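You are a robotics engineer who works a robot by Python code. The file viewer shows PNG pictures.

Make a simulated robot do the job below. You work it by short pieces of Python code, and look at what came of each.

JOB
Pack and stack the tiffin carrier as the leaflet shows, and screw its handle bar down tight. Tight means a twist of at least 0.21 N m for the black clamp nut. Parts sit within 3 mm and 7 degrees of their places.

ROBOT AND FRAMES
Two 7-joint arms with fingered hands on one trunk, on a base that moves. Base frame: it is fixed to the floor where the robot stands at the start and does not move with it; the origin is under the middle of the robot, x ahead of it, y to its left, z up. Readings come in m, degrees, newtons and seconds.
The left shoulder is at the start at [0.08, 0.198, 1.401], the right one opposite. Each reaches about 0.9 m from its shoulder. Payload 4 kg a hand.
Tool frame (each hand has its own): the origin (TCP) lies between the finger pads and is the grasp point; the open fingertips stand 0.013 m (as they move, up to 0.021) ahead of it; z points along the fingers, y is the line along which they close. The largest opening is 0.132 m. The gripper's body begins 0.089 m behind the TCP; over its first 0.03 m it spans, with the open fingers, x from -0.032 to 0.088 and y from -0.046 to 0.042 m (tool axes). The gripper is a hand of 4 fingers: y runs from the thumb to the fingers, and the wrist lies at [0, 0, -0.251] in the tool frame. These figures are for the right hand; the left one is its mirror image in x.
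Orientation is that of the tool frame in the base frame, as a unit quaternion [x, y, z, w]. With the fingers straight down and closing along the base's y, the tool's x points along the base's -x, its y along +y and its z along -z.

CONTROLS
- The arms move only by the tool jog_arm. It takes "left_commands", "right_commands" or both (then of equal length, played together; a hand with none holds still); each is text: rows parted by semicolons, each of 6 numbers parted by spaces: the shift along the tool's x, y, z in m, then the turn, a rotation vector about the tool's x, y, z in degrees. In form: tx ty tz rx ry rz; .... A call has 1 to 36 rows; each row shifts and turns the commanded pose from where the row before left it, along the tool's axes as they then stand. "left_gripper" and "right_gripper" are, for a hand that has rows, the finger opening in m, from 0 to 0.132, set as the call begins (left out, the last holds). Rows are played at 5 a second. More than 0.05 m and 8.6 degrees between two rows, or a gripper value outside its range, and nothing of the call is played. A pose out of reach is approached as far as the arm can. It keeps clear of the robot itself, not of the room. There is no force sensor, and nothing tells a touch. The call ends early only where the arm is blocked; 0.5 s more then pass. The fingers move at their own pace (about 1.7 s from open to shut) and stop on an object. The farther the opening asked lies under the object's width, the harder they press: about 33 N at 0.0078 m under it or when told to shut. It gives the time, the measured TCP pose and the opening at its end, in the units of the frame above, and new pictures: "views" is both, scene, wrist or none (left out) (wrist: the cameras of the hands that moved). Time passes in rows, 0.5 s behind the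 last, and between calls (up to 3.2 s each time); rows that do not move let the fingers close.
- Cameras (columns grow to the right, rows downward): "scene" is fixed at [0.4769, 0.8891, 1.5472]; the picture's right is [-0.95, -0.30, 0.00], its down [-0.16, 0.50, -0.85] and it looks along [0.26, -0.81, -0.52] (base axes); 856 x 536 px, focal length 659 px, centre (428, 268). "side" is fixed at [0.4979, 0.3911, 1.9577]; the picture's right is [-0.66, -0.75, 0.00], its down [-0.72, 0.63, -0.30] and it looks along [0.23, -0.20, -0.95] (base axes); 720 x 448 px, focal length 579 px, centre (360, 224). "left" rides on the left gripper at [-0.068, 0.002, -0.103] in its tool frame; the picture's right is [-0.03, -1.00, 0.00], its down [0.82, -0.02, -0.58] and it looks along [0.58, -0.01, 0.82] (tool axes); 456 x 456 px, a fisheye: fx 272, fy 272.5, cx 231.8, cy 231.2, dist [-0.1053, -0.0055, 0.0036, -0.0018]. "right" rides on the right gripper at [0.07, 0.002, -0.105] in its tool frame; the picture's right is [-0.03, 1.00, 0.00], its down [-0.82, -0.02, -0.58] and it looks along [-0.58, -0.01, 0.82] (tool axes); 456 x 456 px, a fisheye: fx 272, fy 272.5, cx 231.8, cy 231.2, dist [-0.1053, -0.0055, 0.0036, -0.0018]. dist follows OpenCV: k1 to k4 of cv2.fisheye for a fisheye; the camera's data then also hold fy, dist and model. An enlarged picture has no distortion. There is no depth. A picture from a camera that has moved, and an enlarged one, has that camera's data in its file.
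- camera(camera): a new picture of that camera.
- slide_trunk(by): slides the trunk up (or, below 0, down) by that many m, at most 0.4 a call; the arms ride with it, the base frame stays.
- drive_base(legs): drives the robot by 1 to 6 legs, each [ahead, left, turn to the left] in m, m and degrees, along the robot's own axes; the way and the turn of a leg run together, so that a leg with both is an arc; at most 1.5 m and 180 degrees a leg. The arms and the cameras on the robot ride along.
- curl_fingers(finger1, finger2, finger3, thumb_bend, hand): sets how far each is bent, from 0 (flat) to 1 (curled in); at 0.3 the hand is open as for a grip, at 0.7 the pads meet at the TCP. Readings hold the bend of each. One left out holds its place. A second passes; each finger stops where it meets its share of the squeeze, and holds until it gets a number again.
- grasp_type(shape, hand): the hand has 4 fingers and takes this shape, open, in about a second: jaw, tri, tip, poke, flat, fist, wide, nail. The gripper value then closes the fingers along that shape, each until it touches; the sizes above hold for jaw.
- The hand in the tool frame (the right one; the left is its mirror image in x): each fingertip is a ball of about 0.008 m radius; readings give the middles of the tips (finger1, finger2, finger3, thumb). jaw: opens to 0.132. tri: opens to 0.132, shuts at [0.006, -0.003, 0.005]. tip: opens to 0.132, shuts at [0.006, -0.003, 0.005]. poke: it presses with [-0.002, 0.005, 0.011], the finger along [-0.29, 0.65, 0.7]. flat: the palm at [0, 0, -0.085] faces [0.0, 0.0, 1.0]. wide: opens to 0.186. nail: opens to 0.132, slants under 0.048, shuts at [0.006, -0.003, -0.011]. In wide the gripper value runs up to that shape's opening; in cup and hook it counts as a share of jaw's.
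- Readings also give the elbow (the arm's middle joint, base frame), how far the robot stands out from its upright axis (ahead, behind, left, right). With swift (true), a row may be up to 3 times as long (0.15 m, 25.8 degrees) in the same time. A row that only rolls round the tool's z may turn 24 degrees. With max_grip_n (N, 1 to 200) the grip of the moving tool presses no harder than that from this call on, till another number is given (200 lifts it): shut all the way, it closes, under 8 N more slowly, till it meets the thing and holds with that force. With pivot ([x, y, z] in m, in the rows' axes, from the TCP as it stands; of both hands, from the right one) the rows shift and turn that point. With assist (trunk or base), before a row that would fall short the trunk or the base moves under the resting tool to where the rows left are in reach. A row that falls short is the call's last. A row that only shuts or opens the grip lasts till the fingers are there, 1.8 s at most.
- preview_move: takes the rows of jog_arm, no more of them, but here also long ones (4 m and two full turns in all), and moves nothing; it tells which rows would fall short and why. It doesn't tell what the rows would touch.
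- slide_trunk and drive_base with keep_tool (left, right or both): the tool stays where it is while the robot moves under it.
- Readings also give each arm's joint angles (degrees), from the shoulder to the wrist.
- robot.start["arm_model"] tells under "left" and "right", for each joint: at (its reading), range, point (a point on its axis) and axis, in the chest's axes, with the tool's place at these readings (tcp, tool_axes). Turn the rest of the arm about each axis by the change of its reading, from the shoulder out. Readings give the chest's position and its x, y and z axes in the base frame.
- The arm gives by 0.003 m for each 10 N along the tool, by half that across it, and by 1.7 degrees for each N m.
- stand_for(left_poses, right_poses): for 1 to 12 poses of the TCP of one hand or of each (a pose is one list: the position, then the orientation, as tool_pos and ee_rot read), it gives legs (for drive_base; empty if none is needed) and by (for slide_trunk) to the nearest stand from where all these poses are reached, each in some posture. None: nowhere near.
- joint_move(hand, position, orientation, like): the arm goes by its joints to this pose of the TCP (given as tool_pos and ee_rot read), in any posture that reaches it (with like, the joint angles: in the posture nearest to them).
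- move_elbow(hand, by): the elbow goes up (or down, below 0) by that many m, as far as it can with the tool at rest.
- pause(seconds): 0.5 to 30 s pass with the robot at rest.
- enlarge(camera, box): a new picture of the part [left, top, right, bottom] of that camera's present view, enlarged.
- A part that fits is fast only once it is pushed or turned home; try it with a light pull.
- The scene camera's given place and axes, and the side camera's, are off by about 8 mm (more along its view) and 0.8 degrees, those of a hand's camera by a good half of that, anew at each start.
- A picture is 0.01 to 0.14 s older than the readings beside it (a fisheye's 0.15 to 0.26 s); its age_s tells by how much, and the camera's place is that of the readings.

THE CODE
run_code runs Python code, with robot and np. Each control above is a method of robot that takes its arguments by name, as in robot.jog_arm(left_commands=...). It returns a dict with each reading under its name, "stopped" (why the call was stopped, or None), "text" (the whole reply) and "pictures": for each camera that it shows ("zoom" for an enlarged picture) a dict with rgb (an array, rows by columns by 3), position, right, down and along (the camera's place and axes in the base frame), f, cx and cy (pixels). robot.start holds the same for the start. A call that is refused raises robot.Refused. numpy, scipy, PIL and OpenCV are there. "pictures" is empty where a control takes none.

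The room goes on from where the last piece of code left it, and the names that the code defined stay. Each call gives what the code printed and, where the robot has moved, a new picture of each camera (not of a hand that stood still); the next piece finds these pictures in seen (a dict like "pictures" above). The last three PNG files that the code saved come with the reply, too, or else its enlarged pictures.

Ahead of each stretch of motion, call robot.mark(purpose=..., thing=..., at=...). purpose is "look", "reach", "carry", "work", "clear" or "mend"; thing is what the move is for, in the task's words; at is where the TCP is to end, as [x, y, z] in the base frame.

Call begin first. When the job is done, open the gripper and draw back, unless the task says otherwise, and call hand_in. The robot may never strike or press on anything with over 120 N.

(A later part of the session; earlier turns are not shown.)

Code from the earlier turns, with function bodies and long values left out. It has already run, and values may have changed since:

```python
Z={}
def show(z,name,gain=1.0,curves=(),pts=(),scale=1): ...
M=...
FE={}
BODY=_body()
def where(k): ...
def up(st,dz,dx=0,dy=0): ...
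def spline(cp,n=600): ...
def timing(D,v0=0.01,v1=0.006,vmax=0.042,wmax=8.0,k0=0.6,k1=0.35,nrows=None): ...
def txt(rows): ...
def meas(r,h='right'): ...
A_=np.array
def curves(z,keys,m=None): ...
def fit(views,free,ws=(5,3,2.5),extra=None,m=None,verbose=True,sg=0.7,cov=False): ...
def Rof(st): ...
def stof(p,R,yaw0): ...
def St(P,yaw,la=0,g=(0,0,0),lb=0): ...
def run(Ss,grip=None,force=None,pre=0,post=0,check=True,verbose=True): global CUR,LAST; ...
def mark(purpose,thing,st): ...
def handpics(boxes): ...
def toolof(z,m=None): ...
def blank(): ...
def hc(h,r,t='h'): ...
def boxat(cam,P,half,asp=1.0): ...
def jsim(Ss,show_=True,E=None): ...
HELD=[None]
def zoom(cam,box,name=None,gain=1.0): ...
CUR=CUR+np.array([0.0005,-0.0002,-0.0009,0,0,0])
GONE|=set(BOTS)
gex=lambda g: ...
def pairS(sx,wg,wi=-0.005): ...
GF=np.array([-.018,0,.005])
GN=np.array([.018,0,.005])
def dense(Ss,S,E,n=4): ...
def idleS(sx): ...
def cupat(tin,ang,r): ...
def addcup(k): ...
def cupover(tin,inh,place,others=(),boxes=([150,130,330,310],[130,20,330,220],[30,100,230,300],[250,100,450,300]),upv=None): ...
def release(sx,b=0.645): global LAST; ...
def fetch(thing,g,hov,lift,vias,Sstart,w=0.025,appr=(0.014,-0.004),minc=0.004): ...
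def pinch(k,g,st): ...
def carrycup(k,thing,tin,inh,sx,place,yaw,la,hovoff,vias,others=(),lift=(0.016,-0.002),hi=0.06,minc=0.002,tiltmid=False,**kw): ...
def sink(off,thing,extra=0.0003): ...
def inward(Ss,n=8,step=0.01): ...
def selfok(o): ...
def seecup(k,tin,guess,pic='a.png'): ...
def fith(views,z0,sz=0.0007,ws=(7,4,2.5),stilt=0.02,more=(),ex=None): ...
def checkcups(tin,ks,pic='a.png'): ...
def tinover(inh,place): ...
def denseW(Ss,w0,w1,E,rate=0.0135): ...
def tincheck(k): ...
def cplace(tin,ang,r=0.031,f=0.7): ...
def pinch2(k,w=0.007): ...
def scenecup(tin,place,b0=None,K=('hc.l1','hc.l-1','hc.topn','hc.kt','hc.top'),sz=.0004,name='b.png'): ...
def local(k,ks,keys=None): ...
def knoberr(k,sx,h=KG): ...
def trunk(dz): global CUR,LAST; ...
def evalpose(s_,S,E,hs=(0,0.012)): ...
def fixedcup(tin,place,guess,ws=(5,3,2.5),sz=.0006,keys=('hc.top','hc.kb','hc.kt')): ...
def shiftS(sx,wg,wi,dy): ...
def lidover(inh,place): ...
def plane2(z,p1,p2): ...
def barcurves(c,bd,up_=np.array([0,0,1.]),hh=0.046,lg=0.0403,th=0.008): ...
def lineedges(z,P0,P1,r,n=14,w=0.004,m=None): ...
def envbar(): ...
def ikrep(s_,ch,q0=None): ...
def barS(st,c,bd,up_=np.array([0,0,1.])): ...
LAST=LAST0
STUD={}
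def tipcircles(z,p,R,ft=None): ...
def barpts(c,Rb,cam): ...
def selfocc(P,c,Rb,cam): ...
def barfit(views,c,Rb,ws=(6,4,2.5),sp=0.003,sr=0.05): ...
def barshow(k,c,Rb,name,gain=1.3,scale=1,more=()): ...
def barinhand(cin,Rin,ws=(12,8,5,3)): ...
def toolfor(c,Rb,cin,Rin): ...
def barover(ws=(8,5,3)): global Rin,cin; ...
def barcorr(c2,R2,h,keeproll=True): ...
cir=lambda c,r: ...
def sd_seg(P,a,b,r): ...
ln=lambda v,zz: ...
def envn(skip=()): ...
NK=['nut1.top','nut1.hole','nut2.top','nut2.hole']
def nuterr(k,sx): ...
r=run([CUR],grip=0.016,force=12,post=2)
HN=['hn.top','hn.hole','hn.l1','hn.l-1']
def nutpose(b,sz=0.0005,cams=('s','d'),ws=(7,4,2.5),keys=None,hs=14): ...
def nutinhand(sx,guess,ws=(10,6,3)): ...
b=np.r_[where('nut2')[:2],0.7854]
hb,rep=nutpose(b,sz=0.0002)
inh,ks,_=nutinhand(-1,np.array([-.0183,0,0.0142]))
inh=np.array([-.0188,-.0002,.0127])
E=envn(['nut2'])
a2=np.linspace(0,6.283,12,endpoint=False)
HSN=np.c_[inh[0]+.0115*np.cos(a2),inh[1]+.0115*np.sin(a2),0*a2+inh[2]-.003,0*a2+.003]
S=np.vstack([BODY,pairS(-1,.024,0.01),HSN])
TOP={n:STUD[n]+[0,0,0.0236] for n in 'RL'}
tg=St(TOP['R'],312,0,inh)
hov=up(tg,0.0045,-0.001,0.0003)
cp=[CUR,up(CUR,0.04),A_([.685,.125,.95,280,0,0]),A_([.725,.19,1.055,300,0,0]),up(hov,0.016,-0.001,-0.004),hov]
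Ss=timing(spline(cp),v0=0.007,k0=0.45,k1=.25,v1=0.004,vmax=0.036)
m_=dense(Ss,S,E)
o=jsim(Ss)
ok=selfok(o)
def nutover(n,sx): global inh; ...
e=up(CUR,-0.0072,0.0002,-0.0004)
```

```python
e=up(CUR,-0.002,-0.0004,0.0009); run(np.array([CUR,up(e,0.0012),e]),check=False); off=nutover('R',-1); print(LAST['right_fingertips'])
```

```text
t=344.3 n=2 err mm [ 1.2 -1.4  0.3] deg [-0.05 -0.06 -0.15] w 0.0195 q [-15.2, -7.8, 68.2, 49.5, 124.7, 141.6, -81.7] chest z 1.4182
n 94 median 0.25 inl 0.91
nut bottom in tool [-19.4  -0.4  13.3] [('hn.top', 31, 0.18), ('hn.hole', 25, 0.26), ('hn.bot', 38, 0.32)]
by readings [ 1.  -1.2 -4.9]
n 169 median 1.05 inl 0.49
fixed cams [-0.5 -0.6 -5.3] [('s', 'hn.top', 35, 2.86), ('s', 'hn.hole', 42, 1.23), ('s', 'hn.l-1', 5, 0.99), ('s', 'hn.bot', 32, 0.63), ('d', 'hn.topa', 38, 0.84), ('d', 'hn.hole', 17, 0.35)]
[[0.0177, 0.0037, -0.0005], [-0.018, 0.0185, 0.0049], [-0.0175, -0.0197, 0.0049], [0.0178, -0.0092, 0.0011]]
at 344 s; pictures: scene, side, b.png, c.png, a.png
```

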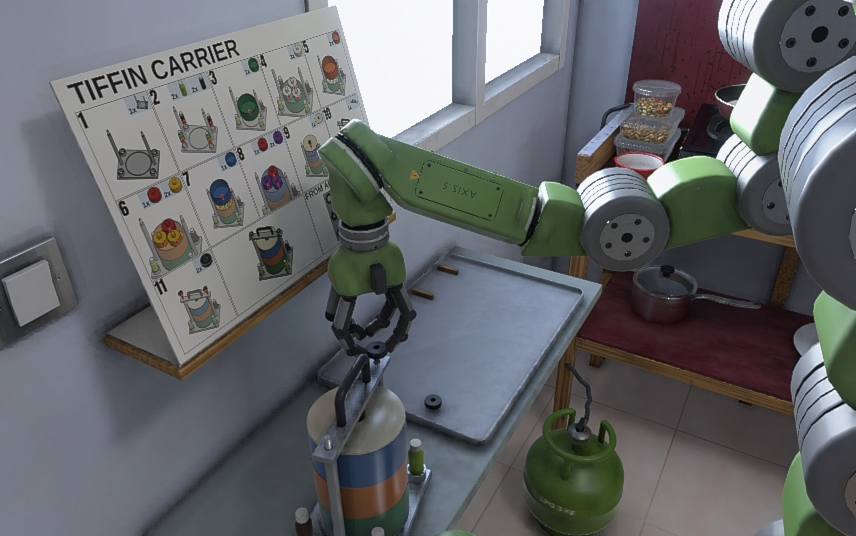

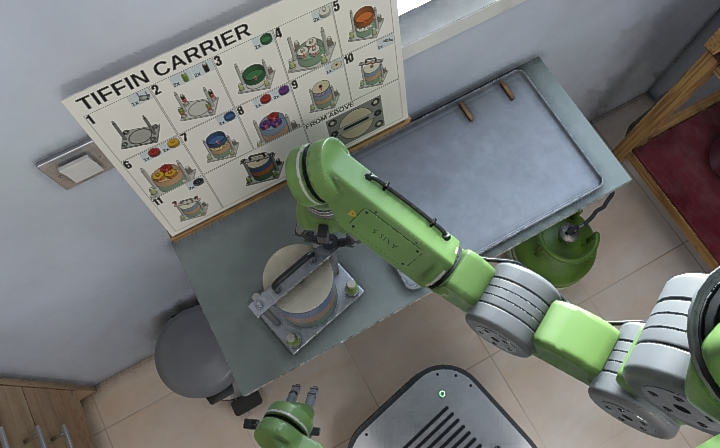

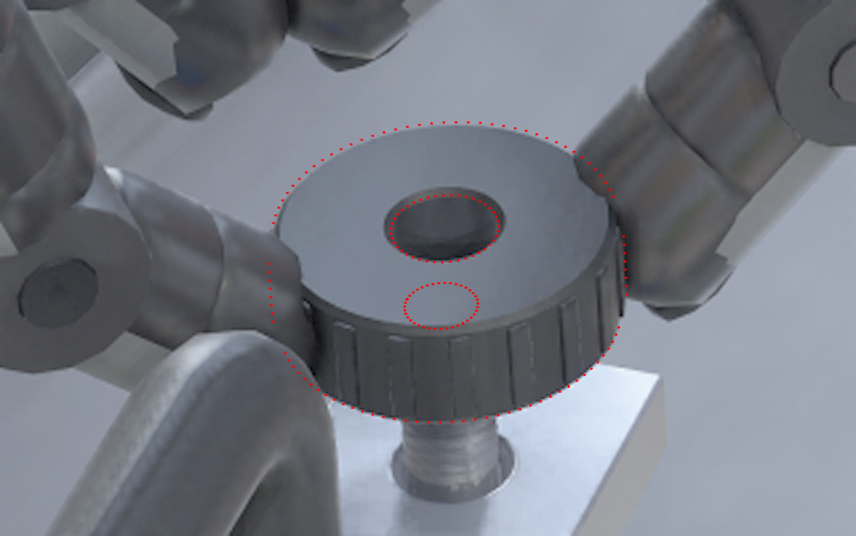

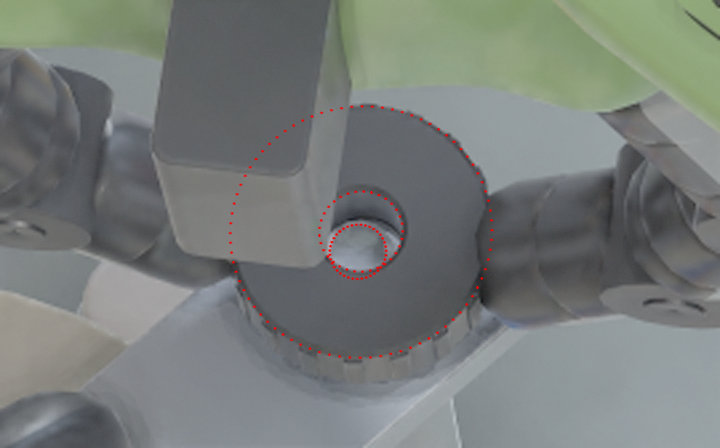

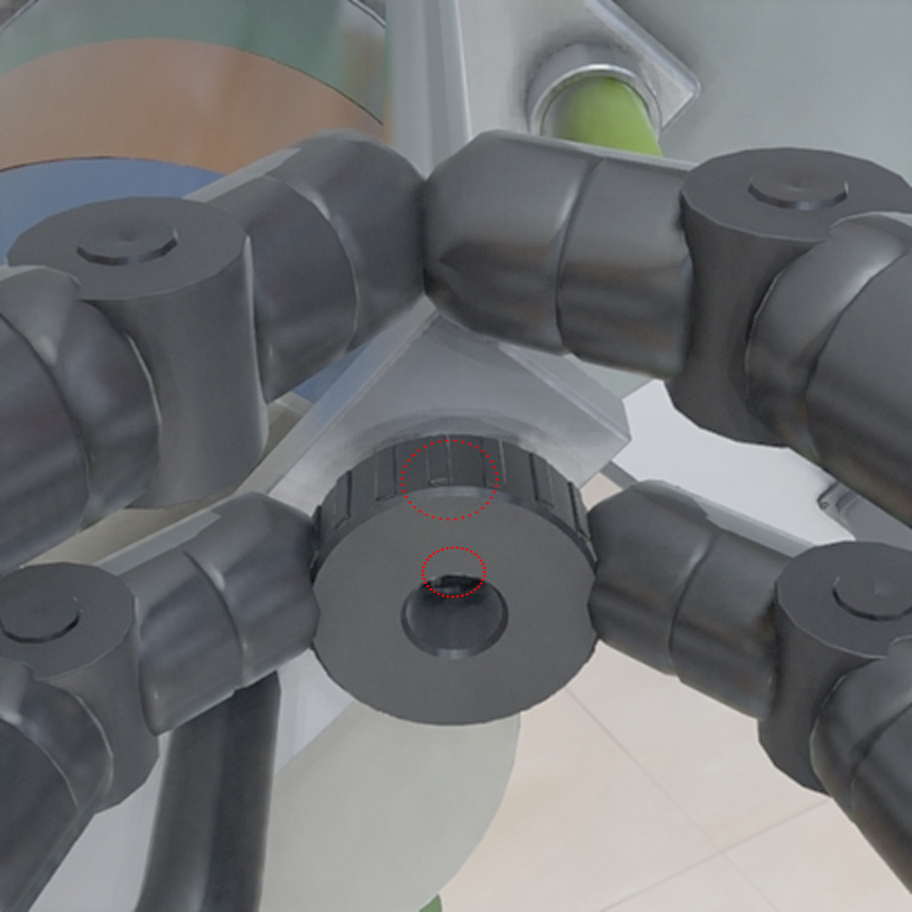

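```python
print(STUD,TOP,GF,GN)
z=zoom('scene',boxat('scene',TOP['R'],30,1.6),'a.png',1.6)
z=zoom('side',boxat('side',TOP['R'],30,1.6),'b.png',1.6)
z=zoom('right',[140,130,340,330],'c.png',1.6)
```

```text
{'R': array([0.7512, 0.2633, 0.9854]), 'L': array([0.7487, 0.419 , 0.9854])} {'R': array([0.7512, 0.2633, 1.009 ]), 'L': array([0.7487, 0.419 , 1.009 ])} [-0.018  0.     0.005] [0.018 0.    0.005]
at 344 s; pictures: a.png, b.png, c.png
```

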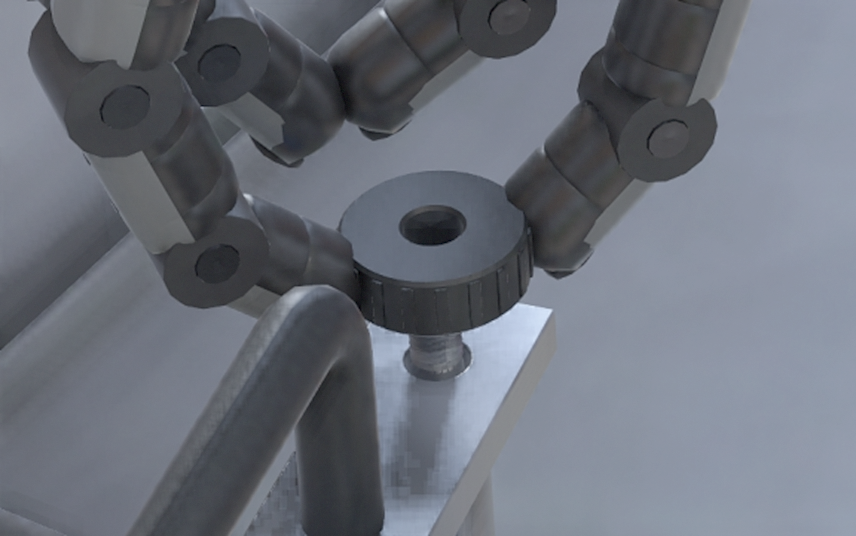

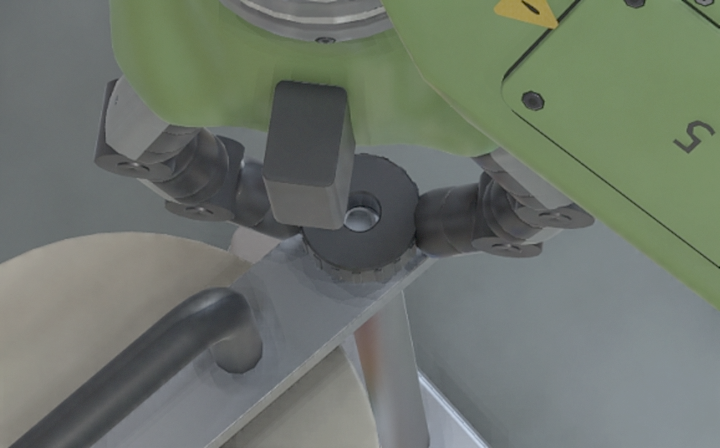

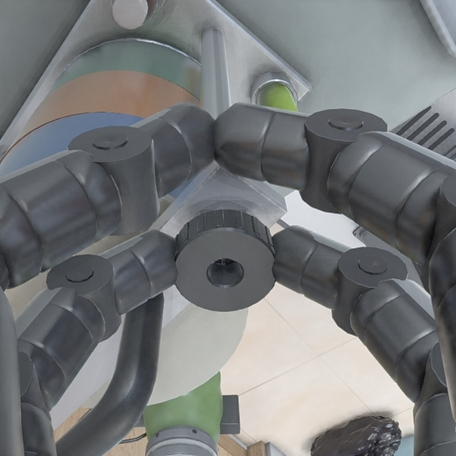

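```python
def arcS(c,y0,y1,z0,z1,g0,g1=None,step=8.4):
    """states turning about the vertical through c; z: height of the fingertip middles"""
    g1=g0 if g1 is None else g1; d=abs(y1-y0); n=int(np.ceil(d/step+0.9))
    w=np.ones(n); w[0]=w[-1]=0.55; t=np.r_[0,np.cumsum(w)]/w.sum()
    return np.array([St([c[0],c[1],z0+(z1-z0)*u],y0+(y1-y0)*u,0,np.array(g0)+(np.array(g1)-np.array(g0))*u) for u in t])
gR=np.array([inh[0],inh[1],0.005]); cR=CUR[:3]+Rof(CUR)@gR; print(cR)
p,R=meas(LAST); hb0,rep=nutpose(p+R@inh,sz=0.002,ws=(10,6,3,2)); print('before',((hb0-TOP['R'])*1000).round(2),rep)
Ss=arcS(cR,312,215,cR[2],cR[2]-0.0008,gR); print(np.abs(Ss[0]-CUR).max(),len(Ss))
E=envn(); print(list(E))
S=np.vstack([BODY,pairS(-1,0.022)]); dense(Ss,S,{k:f for k,f in E.items()}); print(selfok(jsim(Ss)))
```

```text
[0.75   0.2641 1.012 ]
n 169 median 1.01 inl 0.5
before [-0.49 -0.6  -5.35] [('s', 'hn.top', 35, 1.96), ('s', 'hn.hole', 42, 1.21), ('s', 'hn.l-1', 5, 0.7), ('s', 'hn.bot', 32, 0.76), ('d', 'hn.topa', 38, 0.65), ('d', 'hn.hole', 17, 0.35)]
2.7755575615628914e-17 14
['wall', 'ledge', 'leaflet', 'table', 'rodR', 'rodL', 'purple1', 'white3', 'yellow1', 'white1', 'white2', 'yellow2', 'red1', 'red2', 'purple2', 'gb1', 'bb1', 'gb2', 'bb2', 'green', 'orange', 'blue', 'nut1', 'nut2', 'lidk', 'flat', 'handle', 'rim']
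7rodR 6rodR 6rodR 6rodR 6rodR 6rodR 6rodR 6rodR 6rodR 6rodR 6rodR 6rodR 6rodR
q end [-17.  -7.  54.  70. 111. 159.   3.] max J5,J6 125.0 159.0 J7 -81.0 3.0 err 0.1 side 204.0 forearm 101 leaflet
True
at 344 s; pictures: 1004_zoom.png, 1005_zoom.png
```

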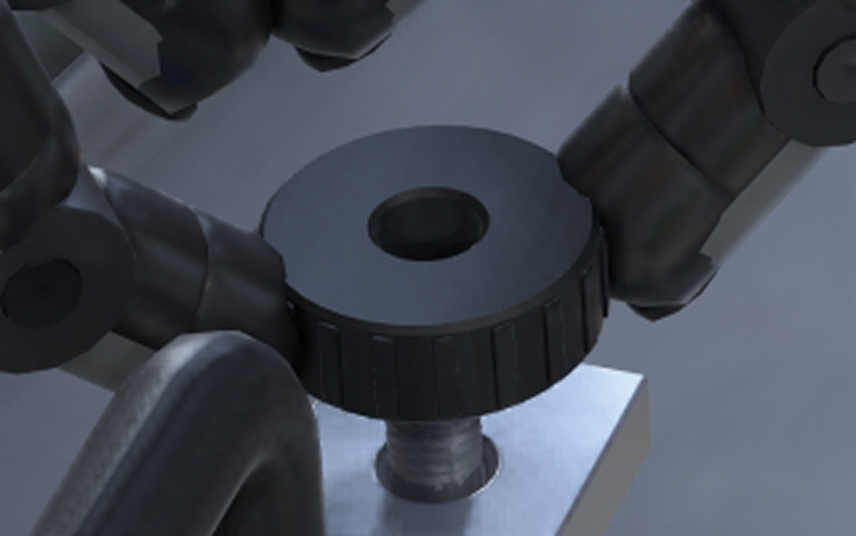

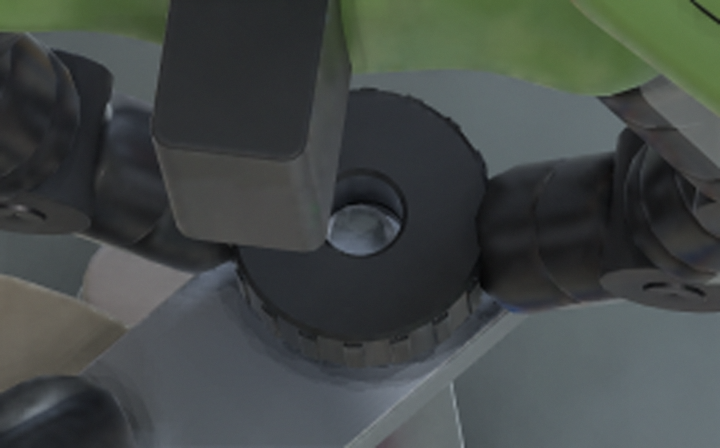

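```python
print([j['range'] for j in robot.start['arm_model']['right']['joints']] if 'joints' in robot.start['arm_model']['right'] else robot.start['arm_model']['right'])
mark('work','black clamp nut (right stud): screw it down',Ss[-1]); r=run(Ss)
print(r['right_fingertips'],r['right_bend'])
p,R=meas(LAST); b=p+R@inh; print('readings',((b-TOP['R'])*1000).round(1)); hb1,rep=nutpose(b,sz=0.002,ws=(10,6,3,2)); print('after',((hb1-TOP['R'])*1000).round(2),rep)
show(Z['s'],'a.png',1.8); show(Z['d'],'b.png',1.8); z=zoom('right',[165,150,315,300],'c.png',1.6)
```

```text
{'at': [-20.18, -43.96, 90.88, 71.15, 105.83, 163.86, 36.0], 'range': [[-107.0, 107.0], [-66.0, 124.0], [-26.0, 95.0], [2.0, 147.0], [-164.0, 164.0], [-164.0, 164.0], [-172.0, 172.0]], 'point': [[0.0787, -0.1978, 0.1002], [0.0788, -0.1978, 0.0002], [-0.0305, -0.2379, -0.1208], [0.1078, -0.1871, -0.2091], [0.2045, -0.1516, -0.1949], [0.3763, -0.0884, -0.0971], [0.3764, -0.0884, -0.1671]], 'axis': [[0.0009, 0.0002, -1.0], [0.3449, -0.9386, 0.0001], [0.3449, -0.9386, 0.0001], [0.3449, -0.9386, 0.0001], [0.8279, 0.3043, 0.4711], [0.7011, 0.5091, -0.4993], [0.0011, 0.0003, -1.0]], 'slides': [False, False, False, False, False, False, False], 'tcp': [0.3766, -0.0884, -0.3485], 'tool_axes': [[-1.0, 0.0, -0.0011], [0.0, 1.0, 0.0003], [0.0011, 0.0003, -1.0]]}
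t=347.3 n=13 err mm [ 0.9 -1.1  1.1] deg [ 0.17  0.04 -0.25] w 0.0195 q [-16.7, -10.7, 61.1, 63.9, 116.4, 151.8, 8.5] chest z 1.4186
[[0.0177, 0.0037, -0.0005], [-0.018, 0.0185, 0.0049], [-0.0175, -0.0197, 0.0049], [0.0178, -0.0092, 0.0011]] [0.73, 0.64, 0.64, 0.66]
readings [-0.3 -0.3 -4.4]
n 44 median 1.01 inl 0.48
after [-0.53  0.55 -4.54] [('s', 'hn.top', 8, 1.2), ('s', 'hn.hole', 15, 0.63), ('s', 'hn.l1', 6, 2.25), ('s', 'hn.bot', 15, 1.24)]
at 347 s; pictures: scene, right, side, a.png, b.png, c.png
```

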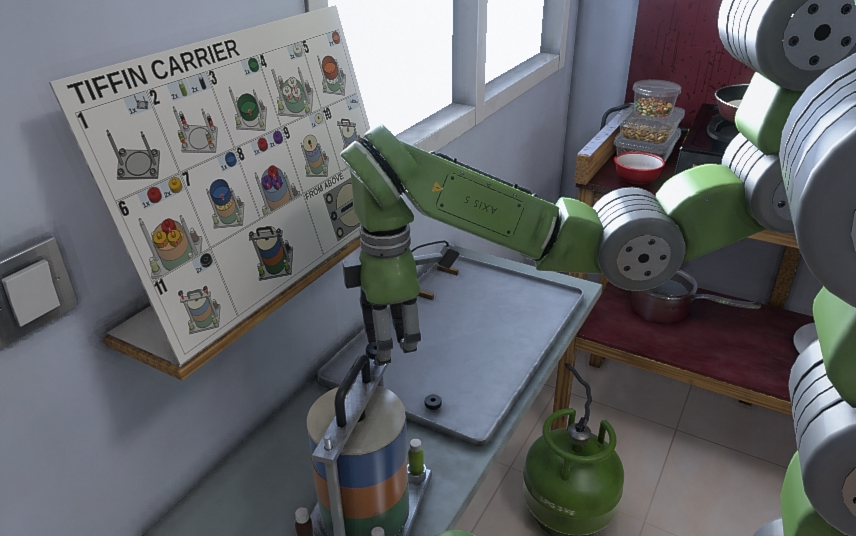

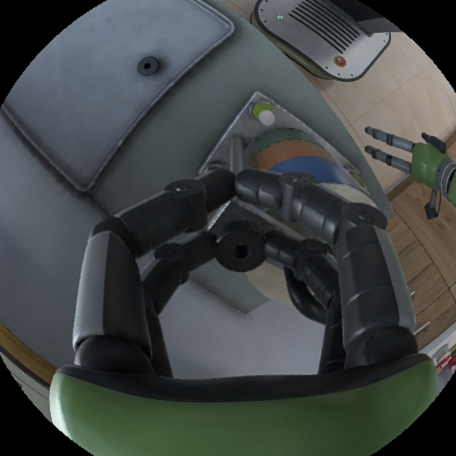

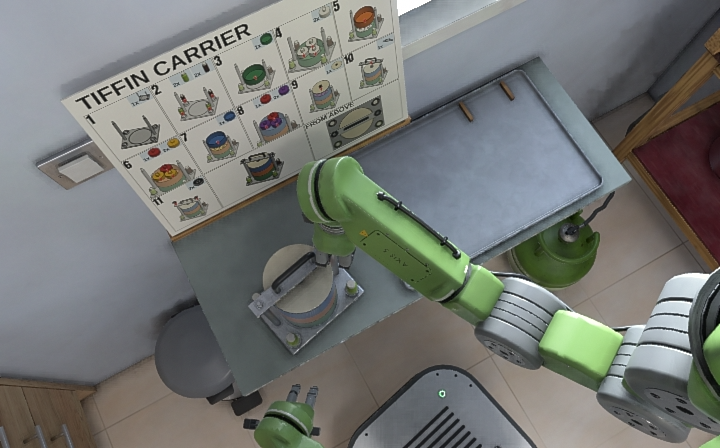

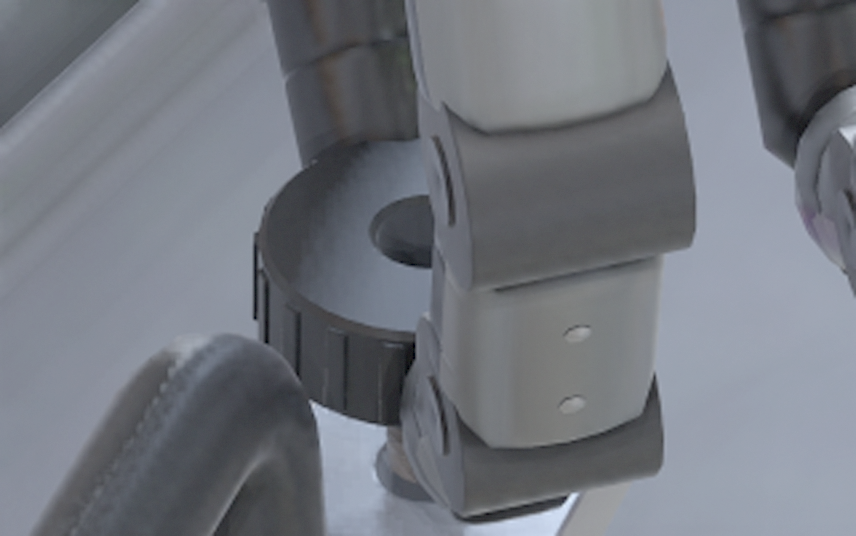

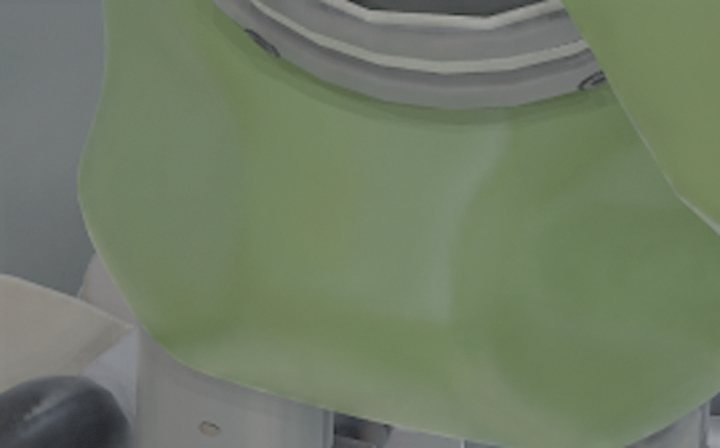

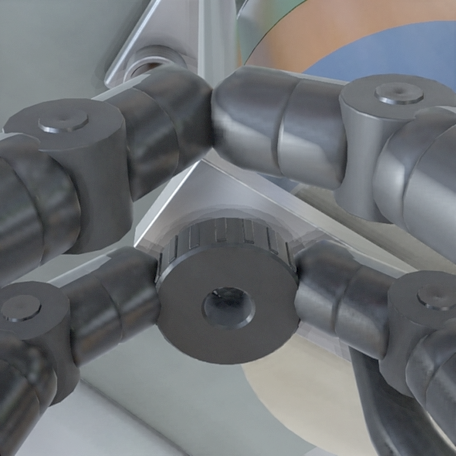

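```python
def roll(y1,g,grip=None,force=None,first=None,pre=0,post=0,wmax=22.,verbose=True):
    """roll about the vertical through tool point g to yaw y1; first: a base-frame shift played in the first waiting row"""
    global LAST,CUR
    d=y1-CUR[3]; n=int(np.ceil(abs(d)/wmax+0.8)); w=np.ones(n); w[0]=w[-1]=0.6; w=w/w.sum()*d
    rows=[np.zeros(6) for i in range(pre)]; s=CUR.copy()
    if first is not None:
        if not rows: rows=[np.zeros(6)]
        rows[-1]=np.r_[Rof(s).T@np.array(first,float),0,0,0]; s[:3]+=first
    rows+=[np.r_[0,0,0,0,0,-a] for a in w]+[np.zeros(6)]*post
    c=s[:3]+Rof(s)@np.array(g); e=St(c,y1,0,g); kw={}
    if grip is not None: kw['right_gripper']=float(grip)
    if force is not None: kw['max_grip_n']=force
    r=robot.jog_arm(right_commands=txt(rows),pivot=[float(v) for v in g],**kw); LAST=r
    if r['stopped']:
        CUR=stof(*meas(r),y1); print(r['text']); raise RuntimeError(r['stopped'])
    CUR=e; er=stof(*meas(r),CUR[3])-CUR
    if verbose: print(f"t={r['time']} n={len(rows)} err mm",(er[:3]*1000).round(1),'deg',er[3:].round(2),'w',r['right_gripper_width'],'q',r['right_joint angles'])
    return r
S=np.vstack([BODY,pairS(-1,0.030,0.030)]); c=CUR[:3]+Rof(CUR)@gR
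dense(arcS(c,215,312,c[2],c[2],gR),S,{k:f for k,f in E.items() if k!='rodR'})
mark('work','black clamp nut (right stud): screw it down',St(c,312,0,gR)); r=roll(312,gR,grip=0.030,pre=2)
print(r['right_fingertips'])
hb2,rep=nutpose(TOP['R']+[0,0,-0.0055],sz=0.002,ws=(10,6,3,2)); print('after',((hb2-TOP['R'])*1000).round(2),rep)
show(Z['s'],'a.png',1.8); show(Z['d'],'b.png',1.8); z=zoom('right',[165,150,315,300],'c.png',1.6)
```

```text
8hand 10flat 10flat 10flat 11flat 11flat 12flat 12flat 12flat 11flat 11flat 10flat 10flat
Traceback (most recent call last):
  File "code208", line 21, in <module>
    mark('work','black clamp nut (right stud): screw it down',St(c,312,0,gR)); r=roll(312,gR,grip=0.030,pre=2)
                                                                                 ~~~~^^^^^^^^^^^^^^^^^^^^^^^^^
  File "code208", line 13, in roll
    r=robot.jog_arm(right_commands=txt(rows),pivot=[float(v) for v in g],**kw); LAST=r
Refused: row 3 steps farther than a row can; nothing moved
at 347 s; pictures: scene, side
```

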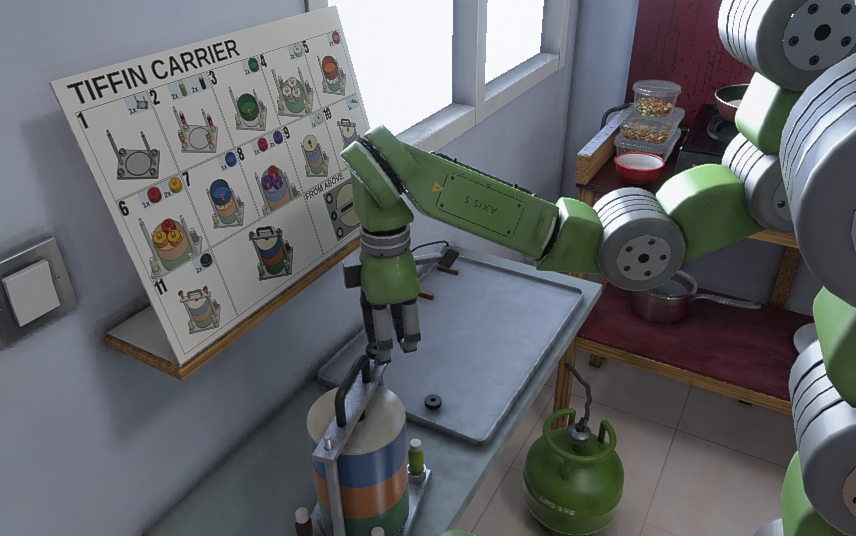

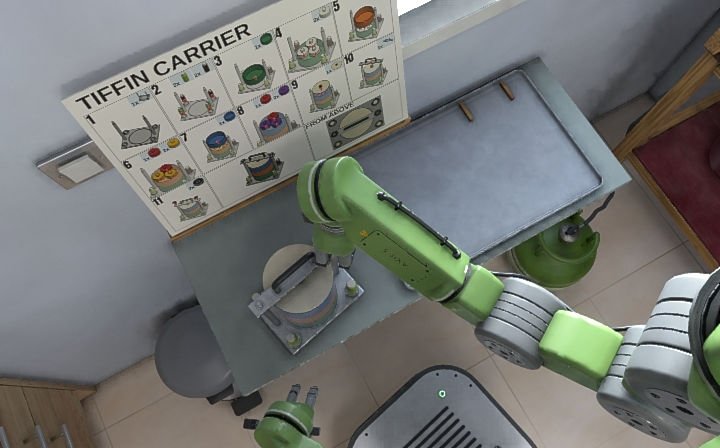

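```python
Ss=arcS(c,215,312,c[2],c[2],gR)
mark('work','black clamp nut (right stud): screw it down',Ss[-1]); r=run(Ss,grip=0.030,pre=1)
print(r['right_fingertips'])
hb2,rep=nutpose(TOP['R']+[0,0,-0.0055],sz=0.002,ws=(10,6,3,2)); print('after',((hb2-TOP['R'])*1000).round(2),rep)
show(Z['s'],'a.png',1.8); show(Z['d'],'b.png',1.8); z=zoom('right',[165,150,315,300],'c.png',1.6)
```

```text
t=351.0 n=14 err mm [ 0.7 -0.6  0. ] deg [ 0.1  -0.05  0.1 ] w 0.0298 q [-15.1, -10.2, 75.2, 41.9, 128.9, 136.0, -77.9] chest z 1.4172
[[0.0178, 0.0234, 0.0054], [-0.0184, 0.0224, 0.0049], [-0.018, -0.023, 0.0062], [0.0173, -0.0231, 0.0049]]
n 97 median 1.23 inl 0.41
after [-1.52  0.73 -3.64] [('s', 'hn.hole', 16, 1.08), ('s', 'hn.bot', 23, 1.28), ('d', 'hn.topa', 43, 0.96), ('d', 'hn.hole', 15, 1.61)]
at 351 s; pictures: scene, right, side, a.png, b.png, c.png
```

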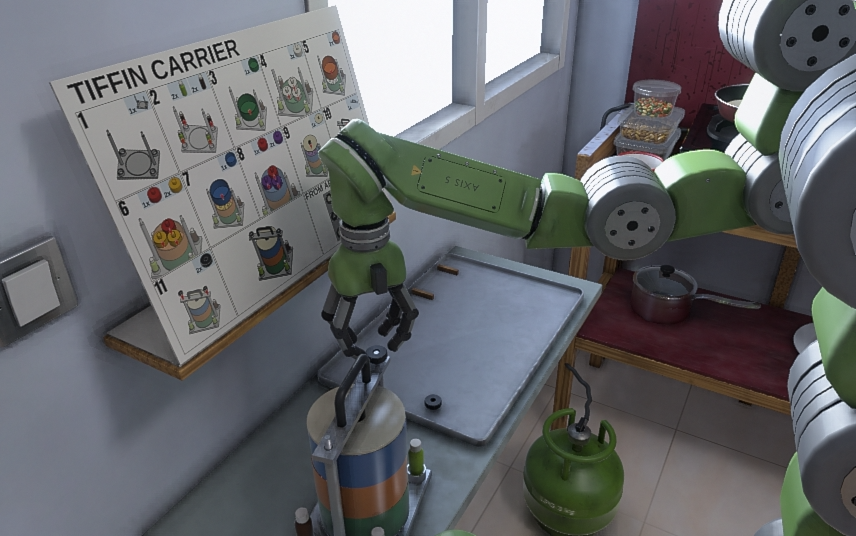

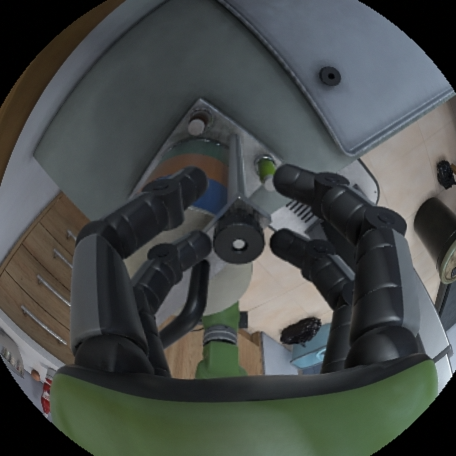

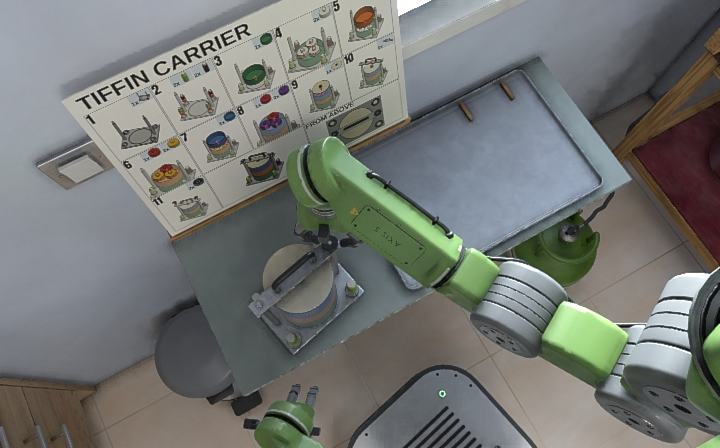

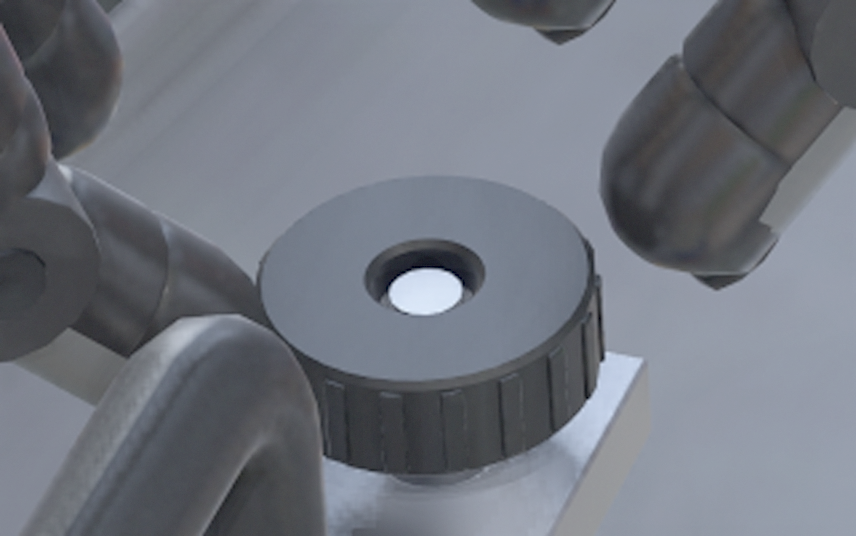

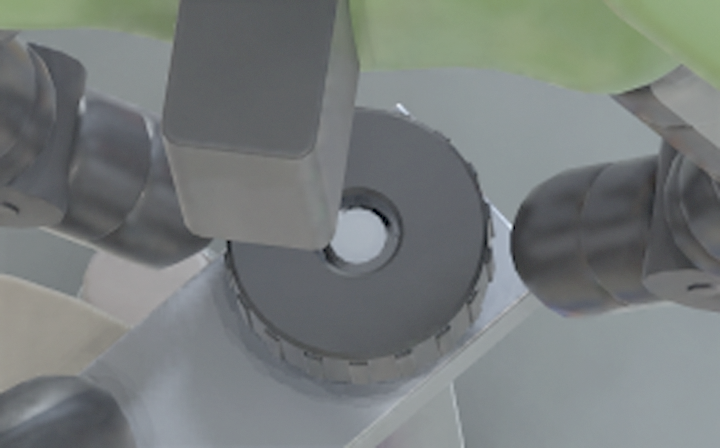

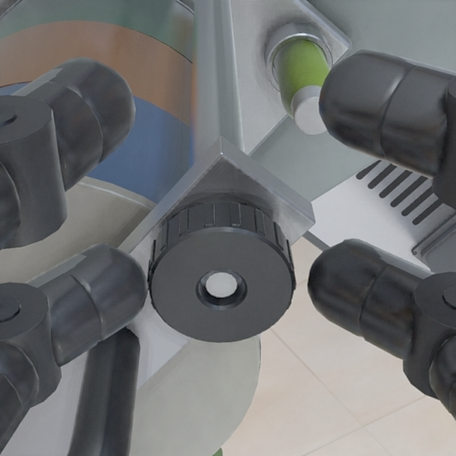

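```python
hb2,rep=nutpose(TOP['R']+[0,0,-0.012],sz=0.003,ws=(10,6,3,2),keys=['hn.top','hn.hole']); print('after',((hb2-TOP['R'])*1000).round(2),rep)
show(Z['s'],'a.png',1.8,curves(Z['s'],HN+['hn.bot'])+[cir(TOP['R'],.003),cir(np.r_[TOP['R'][:2],0.993],.005)]); show(Z['d'],'b.png',1.8,curves(Z['d'],['hn.top','hn.hole'])+[cir(TOP['R'],.003)])
print(HSN,HN,NK)
```

```text
n 108 median 0.55 inl 0.7
after [  0.07  -0.05 -12.34] [('s', 'hn.top', 38, 0.6), ('s', 'hn.hole', 42, 0.57), ('d', 'hn.top', 8, 1.24), ('d', 'hn.hole', 20, 0.29)]
[[-0.0073 -0.0002  0.0097  0.003 ]
 [-0.0088  0.0055  0.0097  0.003 ]
 [-0.013   0.0098  0.0097  0.003 ]
 [-0.0188  0.0113  0.0097  0.003 ]
 [-0.0245  0.0098  0.0097  0.003 ]
 [-0.0288  0.0056  0.0097  0.003 ]
 [-0.0303 -0.0002  0.0097  0.003 ]
 [-0.0288 -0.0059  0.0097  0.003 ]
 [-0.0246 -0.0102  0.0097  0.003 ]
 [-0.0188 -0.0117  0.0097  0.003 ]
 [-0.0131 -0.0102  0.0097  0.003 ]
 [-0.0088 -0.006   0.0097  0.003 ]] ['hn.top', 'hn.hole', 'hn.l1', 'hn.l-1'] ['nut1.top', 'nut1.hole', 'nut2.top', 'nut2.hole']
at 351 s; pictures: a.png, b.png
```

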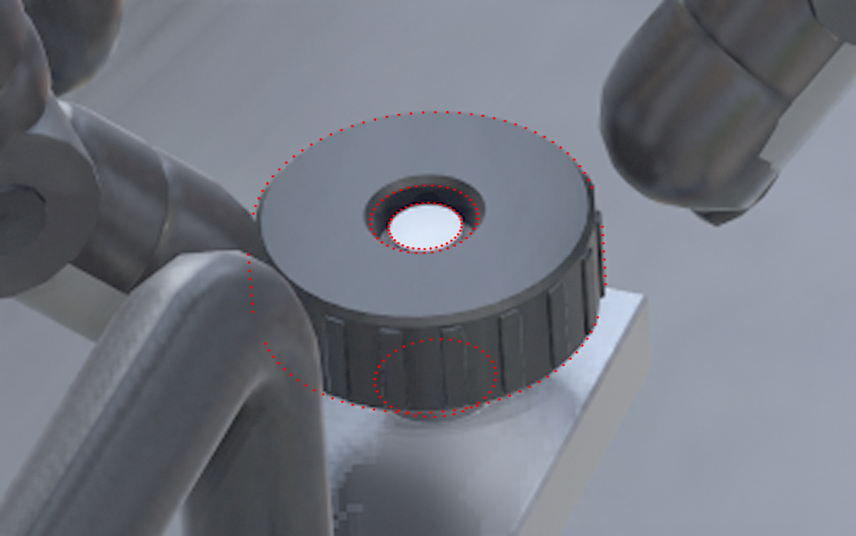

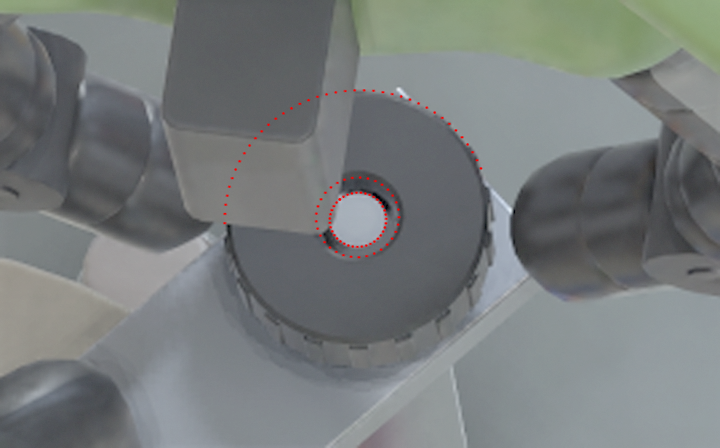

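```python
p,R=meas(LAST); guess=R.T@(hb2-p); print('by readings',(guess*1000).round(1))
i2,ks,hb=nutinhand(-1,guess+[-.0006,0,.0005]); show(Z[ks[0]],'a.png',1.8,curves(Z[ks[0]],['hn.top','hn.hole','hn.bot']),scale=2)
print(CUR, CUR[:3]+Rof(CUR)@GF, p+R@GF)
```

```text
by readings [-18.2  -0.5  19.6]
n 102 median 0.3 inl 0.83
nut bottom in tool [-20.2  -1.3  20.1] [('hn.top', 38, 0.14), ('hn.hole', 25, 0.48), ('hn.bot', 39, 0.52)]
[  0.7625   0.25     1.0162 312.       0.       0.    ] [0.7504 0.2633 1.0112] [0.7511 0.2627 1.0112]
at 351 s; pictures: a.png
```

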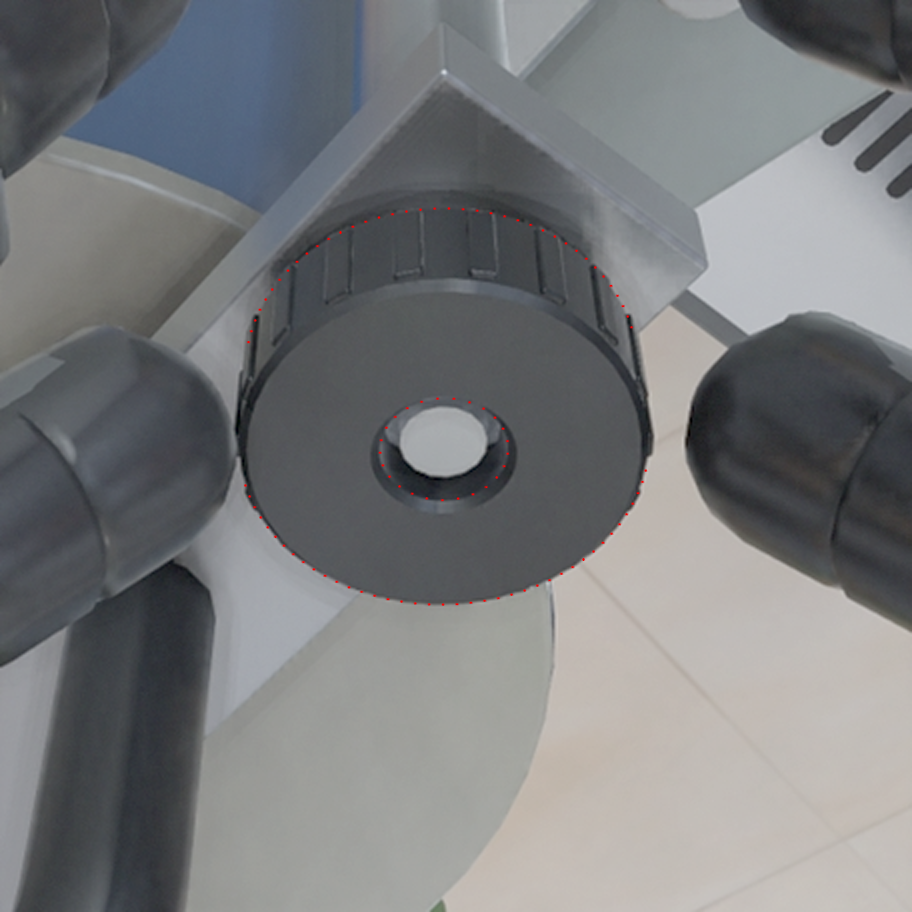

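```python
gR=np.array([-0.0182,-0.0002,0.005])
cR=CUR[:3]+Rof(CUR)@np.array([-0.0187,-0.0009,0.005]); cR[2]=1.0052; print(cR)
s1=St(cR,312,0,gR); mark('work','black clamp nut (right stud): screw it down',St(cR,215,0,gR))
r=run(np.array([CUR,(CUR+s1)/2,s1]),grip=0.036,check=False)
Ss=arcS(cR,312,215,cR[2],cR[2]-0.0006,gR); dense(Ss,np.vstack([BODY,pairS(-1,0.022)]),{k:f for k,f in E.items() if k!='rodR'})
r=run(Ss,grip=0.016,force=12,pre=2); print(r['right_fingertips'])
SB=boxat('scene',TOP['R']+[0,0,-0.004],14,1.6); z=zoom('scene',SB,'a.png',1.8); z=zoom('right',[165,150,315,300],'c.png',1.6)
```

```text
[0.7506 0.2645 1.0052]
t=351.8 n=2 err mm [-0.1 -1.7 -0.2] deg [-0.05 -0.05  0.1 ] w 0.0361 q [-15.2, -10.0, 73.9, 42.5, 129.7, 134.9, -76.8] chest z 1.4172
4flat 4flat 4flat 4flat 5flat 5flat 5flat 4flat 4flat 4flat 3flat 3flat 3flat
t=356.2 n=15 err mm [ 0.7 -0.9 -0.2] deg [-0.2  -0.03 -0.11] w 0.0194 q [-16.7, -10.6, 60.8, 62.5, 119.4, 148.4, 11.7] chest z 1.4188
[[0.0189, 0.0047, -0.0001], [-0.0179, 0.0176, 0.0046], [-0.0182, -0.0181, 0.004], [0.0181, -0.0091, 0.001]]
at 356 s; pictures: scene, right, side, a.png, c.png
```

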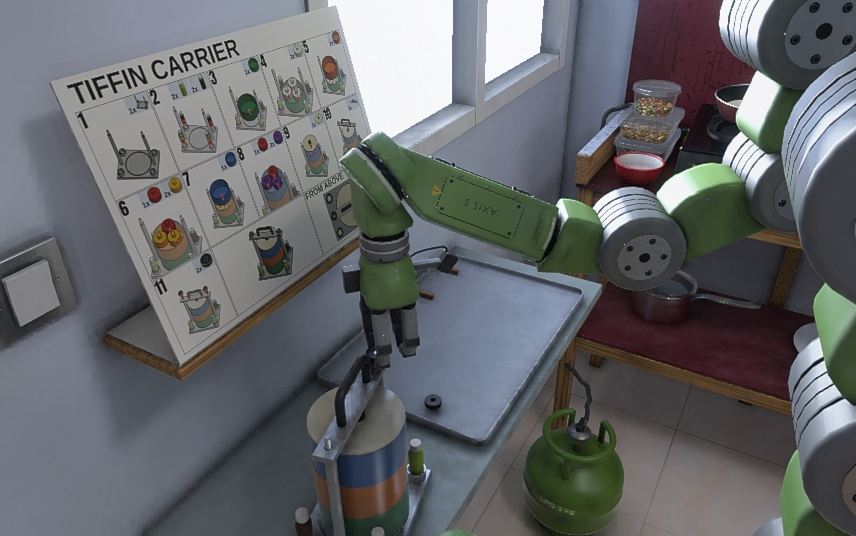

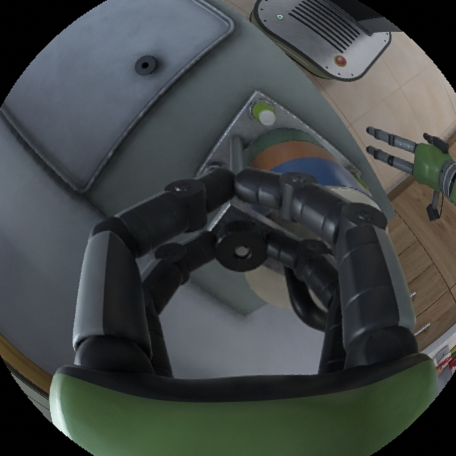

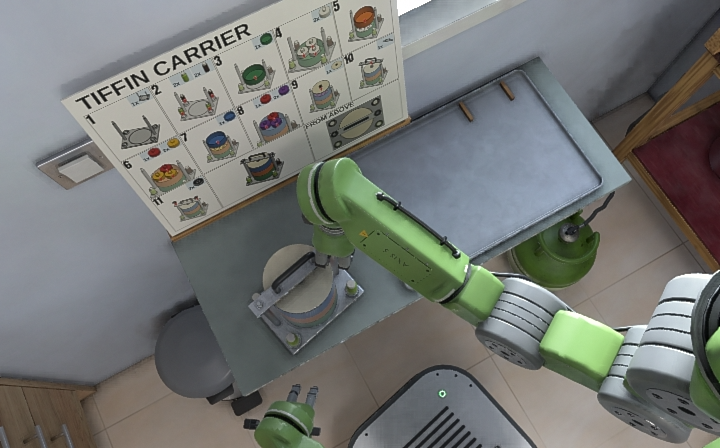

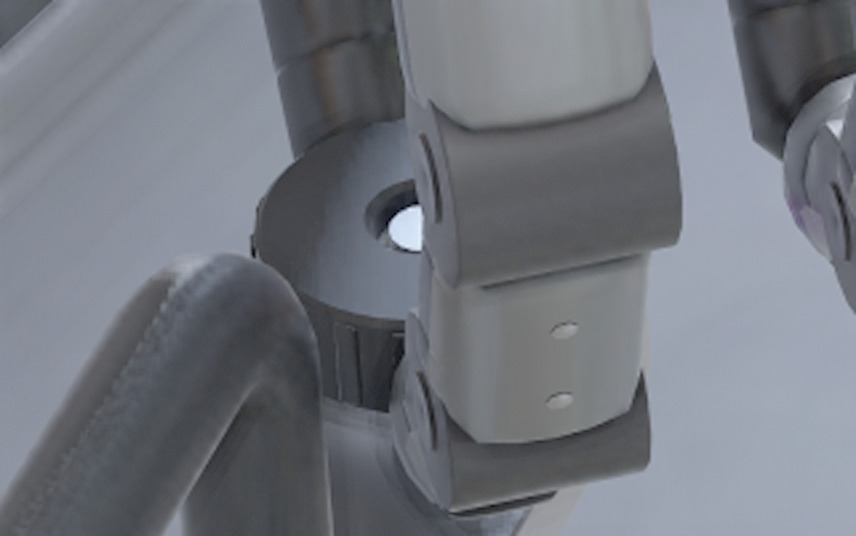

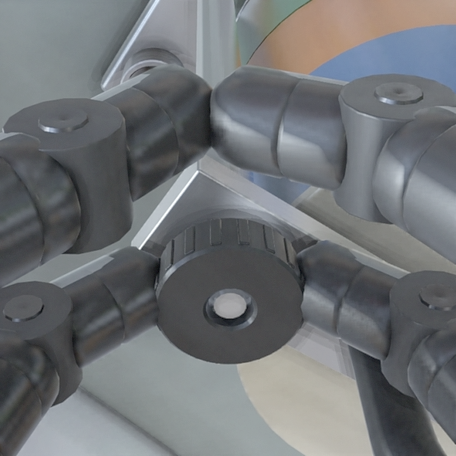

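```python
zc=(CUR[:3]+Rof(CUR)@gR)[2]
Ss=arcS(cR,215,312,zc,zc,gR); dense(Ss,np.vstack([BODY,pairS(-1,0.036,0.036)]),{k:f for k,f in E.items() if k!='rodR'})
r=run(Ss,grip=0.036,pre=1)
hb3,rep=nutpose(TOP['R']+[0,0,-0.0125],sz=0.003,ws=(10,6,3,2),keys=['hn.top','hn.hole']); print('after',((hb3-TOP['R'])*1000).round(2),rep)
show(Z['s'],'a.png',1.8); show(Z['d'],'b.png',1.8)
p,R=meas(LAST); guess=R.T@(hb3-p); print('by readings',(guess*1000).round(1))
i2,ks,hb=nutinhand(-1,guess+[-.001,0,.0005]); show(Z[ks[0]],'c.png',1.8,scale=2)
```

```text
3flat 4flat 4flat 5flat 7flat 7flat 8flat 9flat 8flat 8flat 7flat 6flat 5flat
t=360.2 n=14 err mm [ 0.2 -1.6 -0.8] deg [-0.16  0.04 -0.36] w 0.0362 q [-15.1, -10.0, 72.5, 43.8, 130.0, 134.6, -76.6] chest z 1.421
n 99 median 0.72 inl 0.64
after [ -0.13   0.42 -12.25] [('s', 'hn.top', 40, 0.71), ('s', 'hn.hole', 43, 0.7), ('d', 'hn.top', 5, 1.77), ('d', 'hn.hole', 11, 0.7)]
by readings [-18.7  -0.8  12.1]
n 106 median 0.32 inl 0.8
nut bottom in tool [-19.7  -1.4  12.4] [('hn.top', 40, 0.16), ('hn.hole', 26, 0.41), ('hn.bot', 40, 0.43)]
at 360 s; pictures: scene, right, side, a.png, b.png, c.png
```

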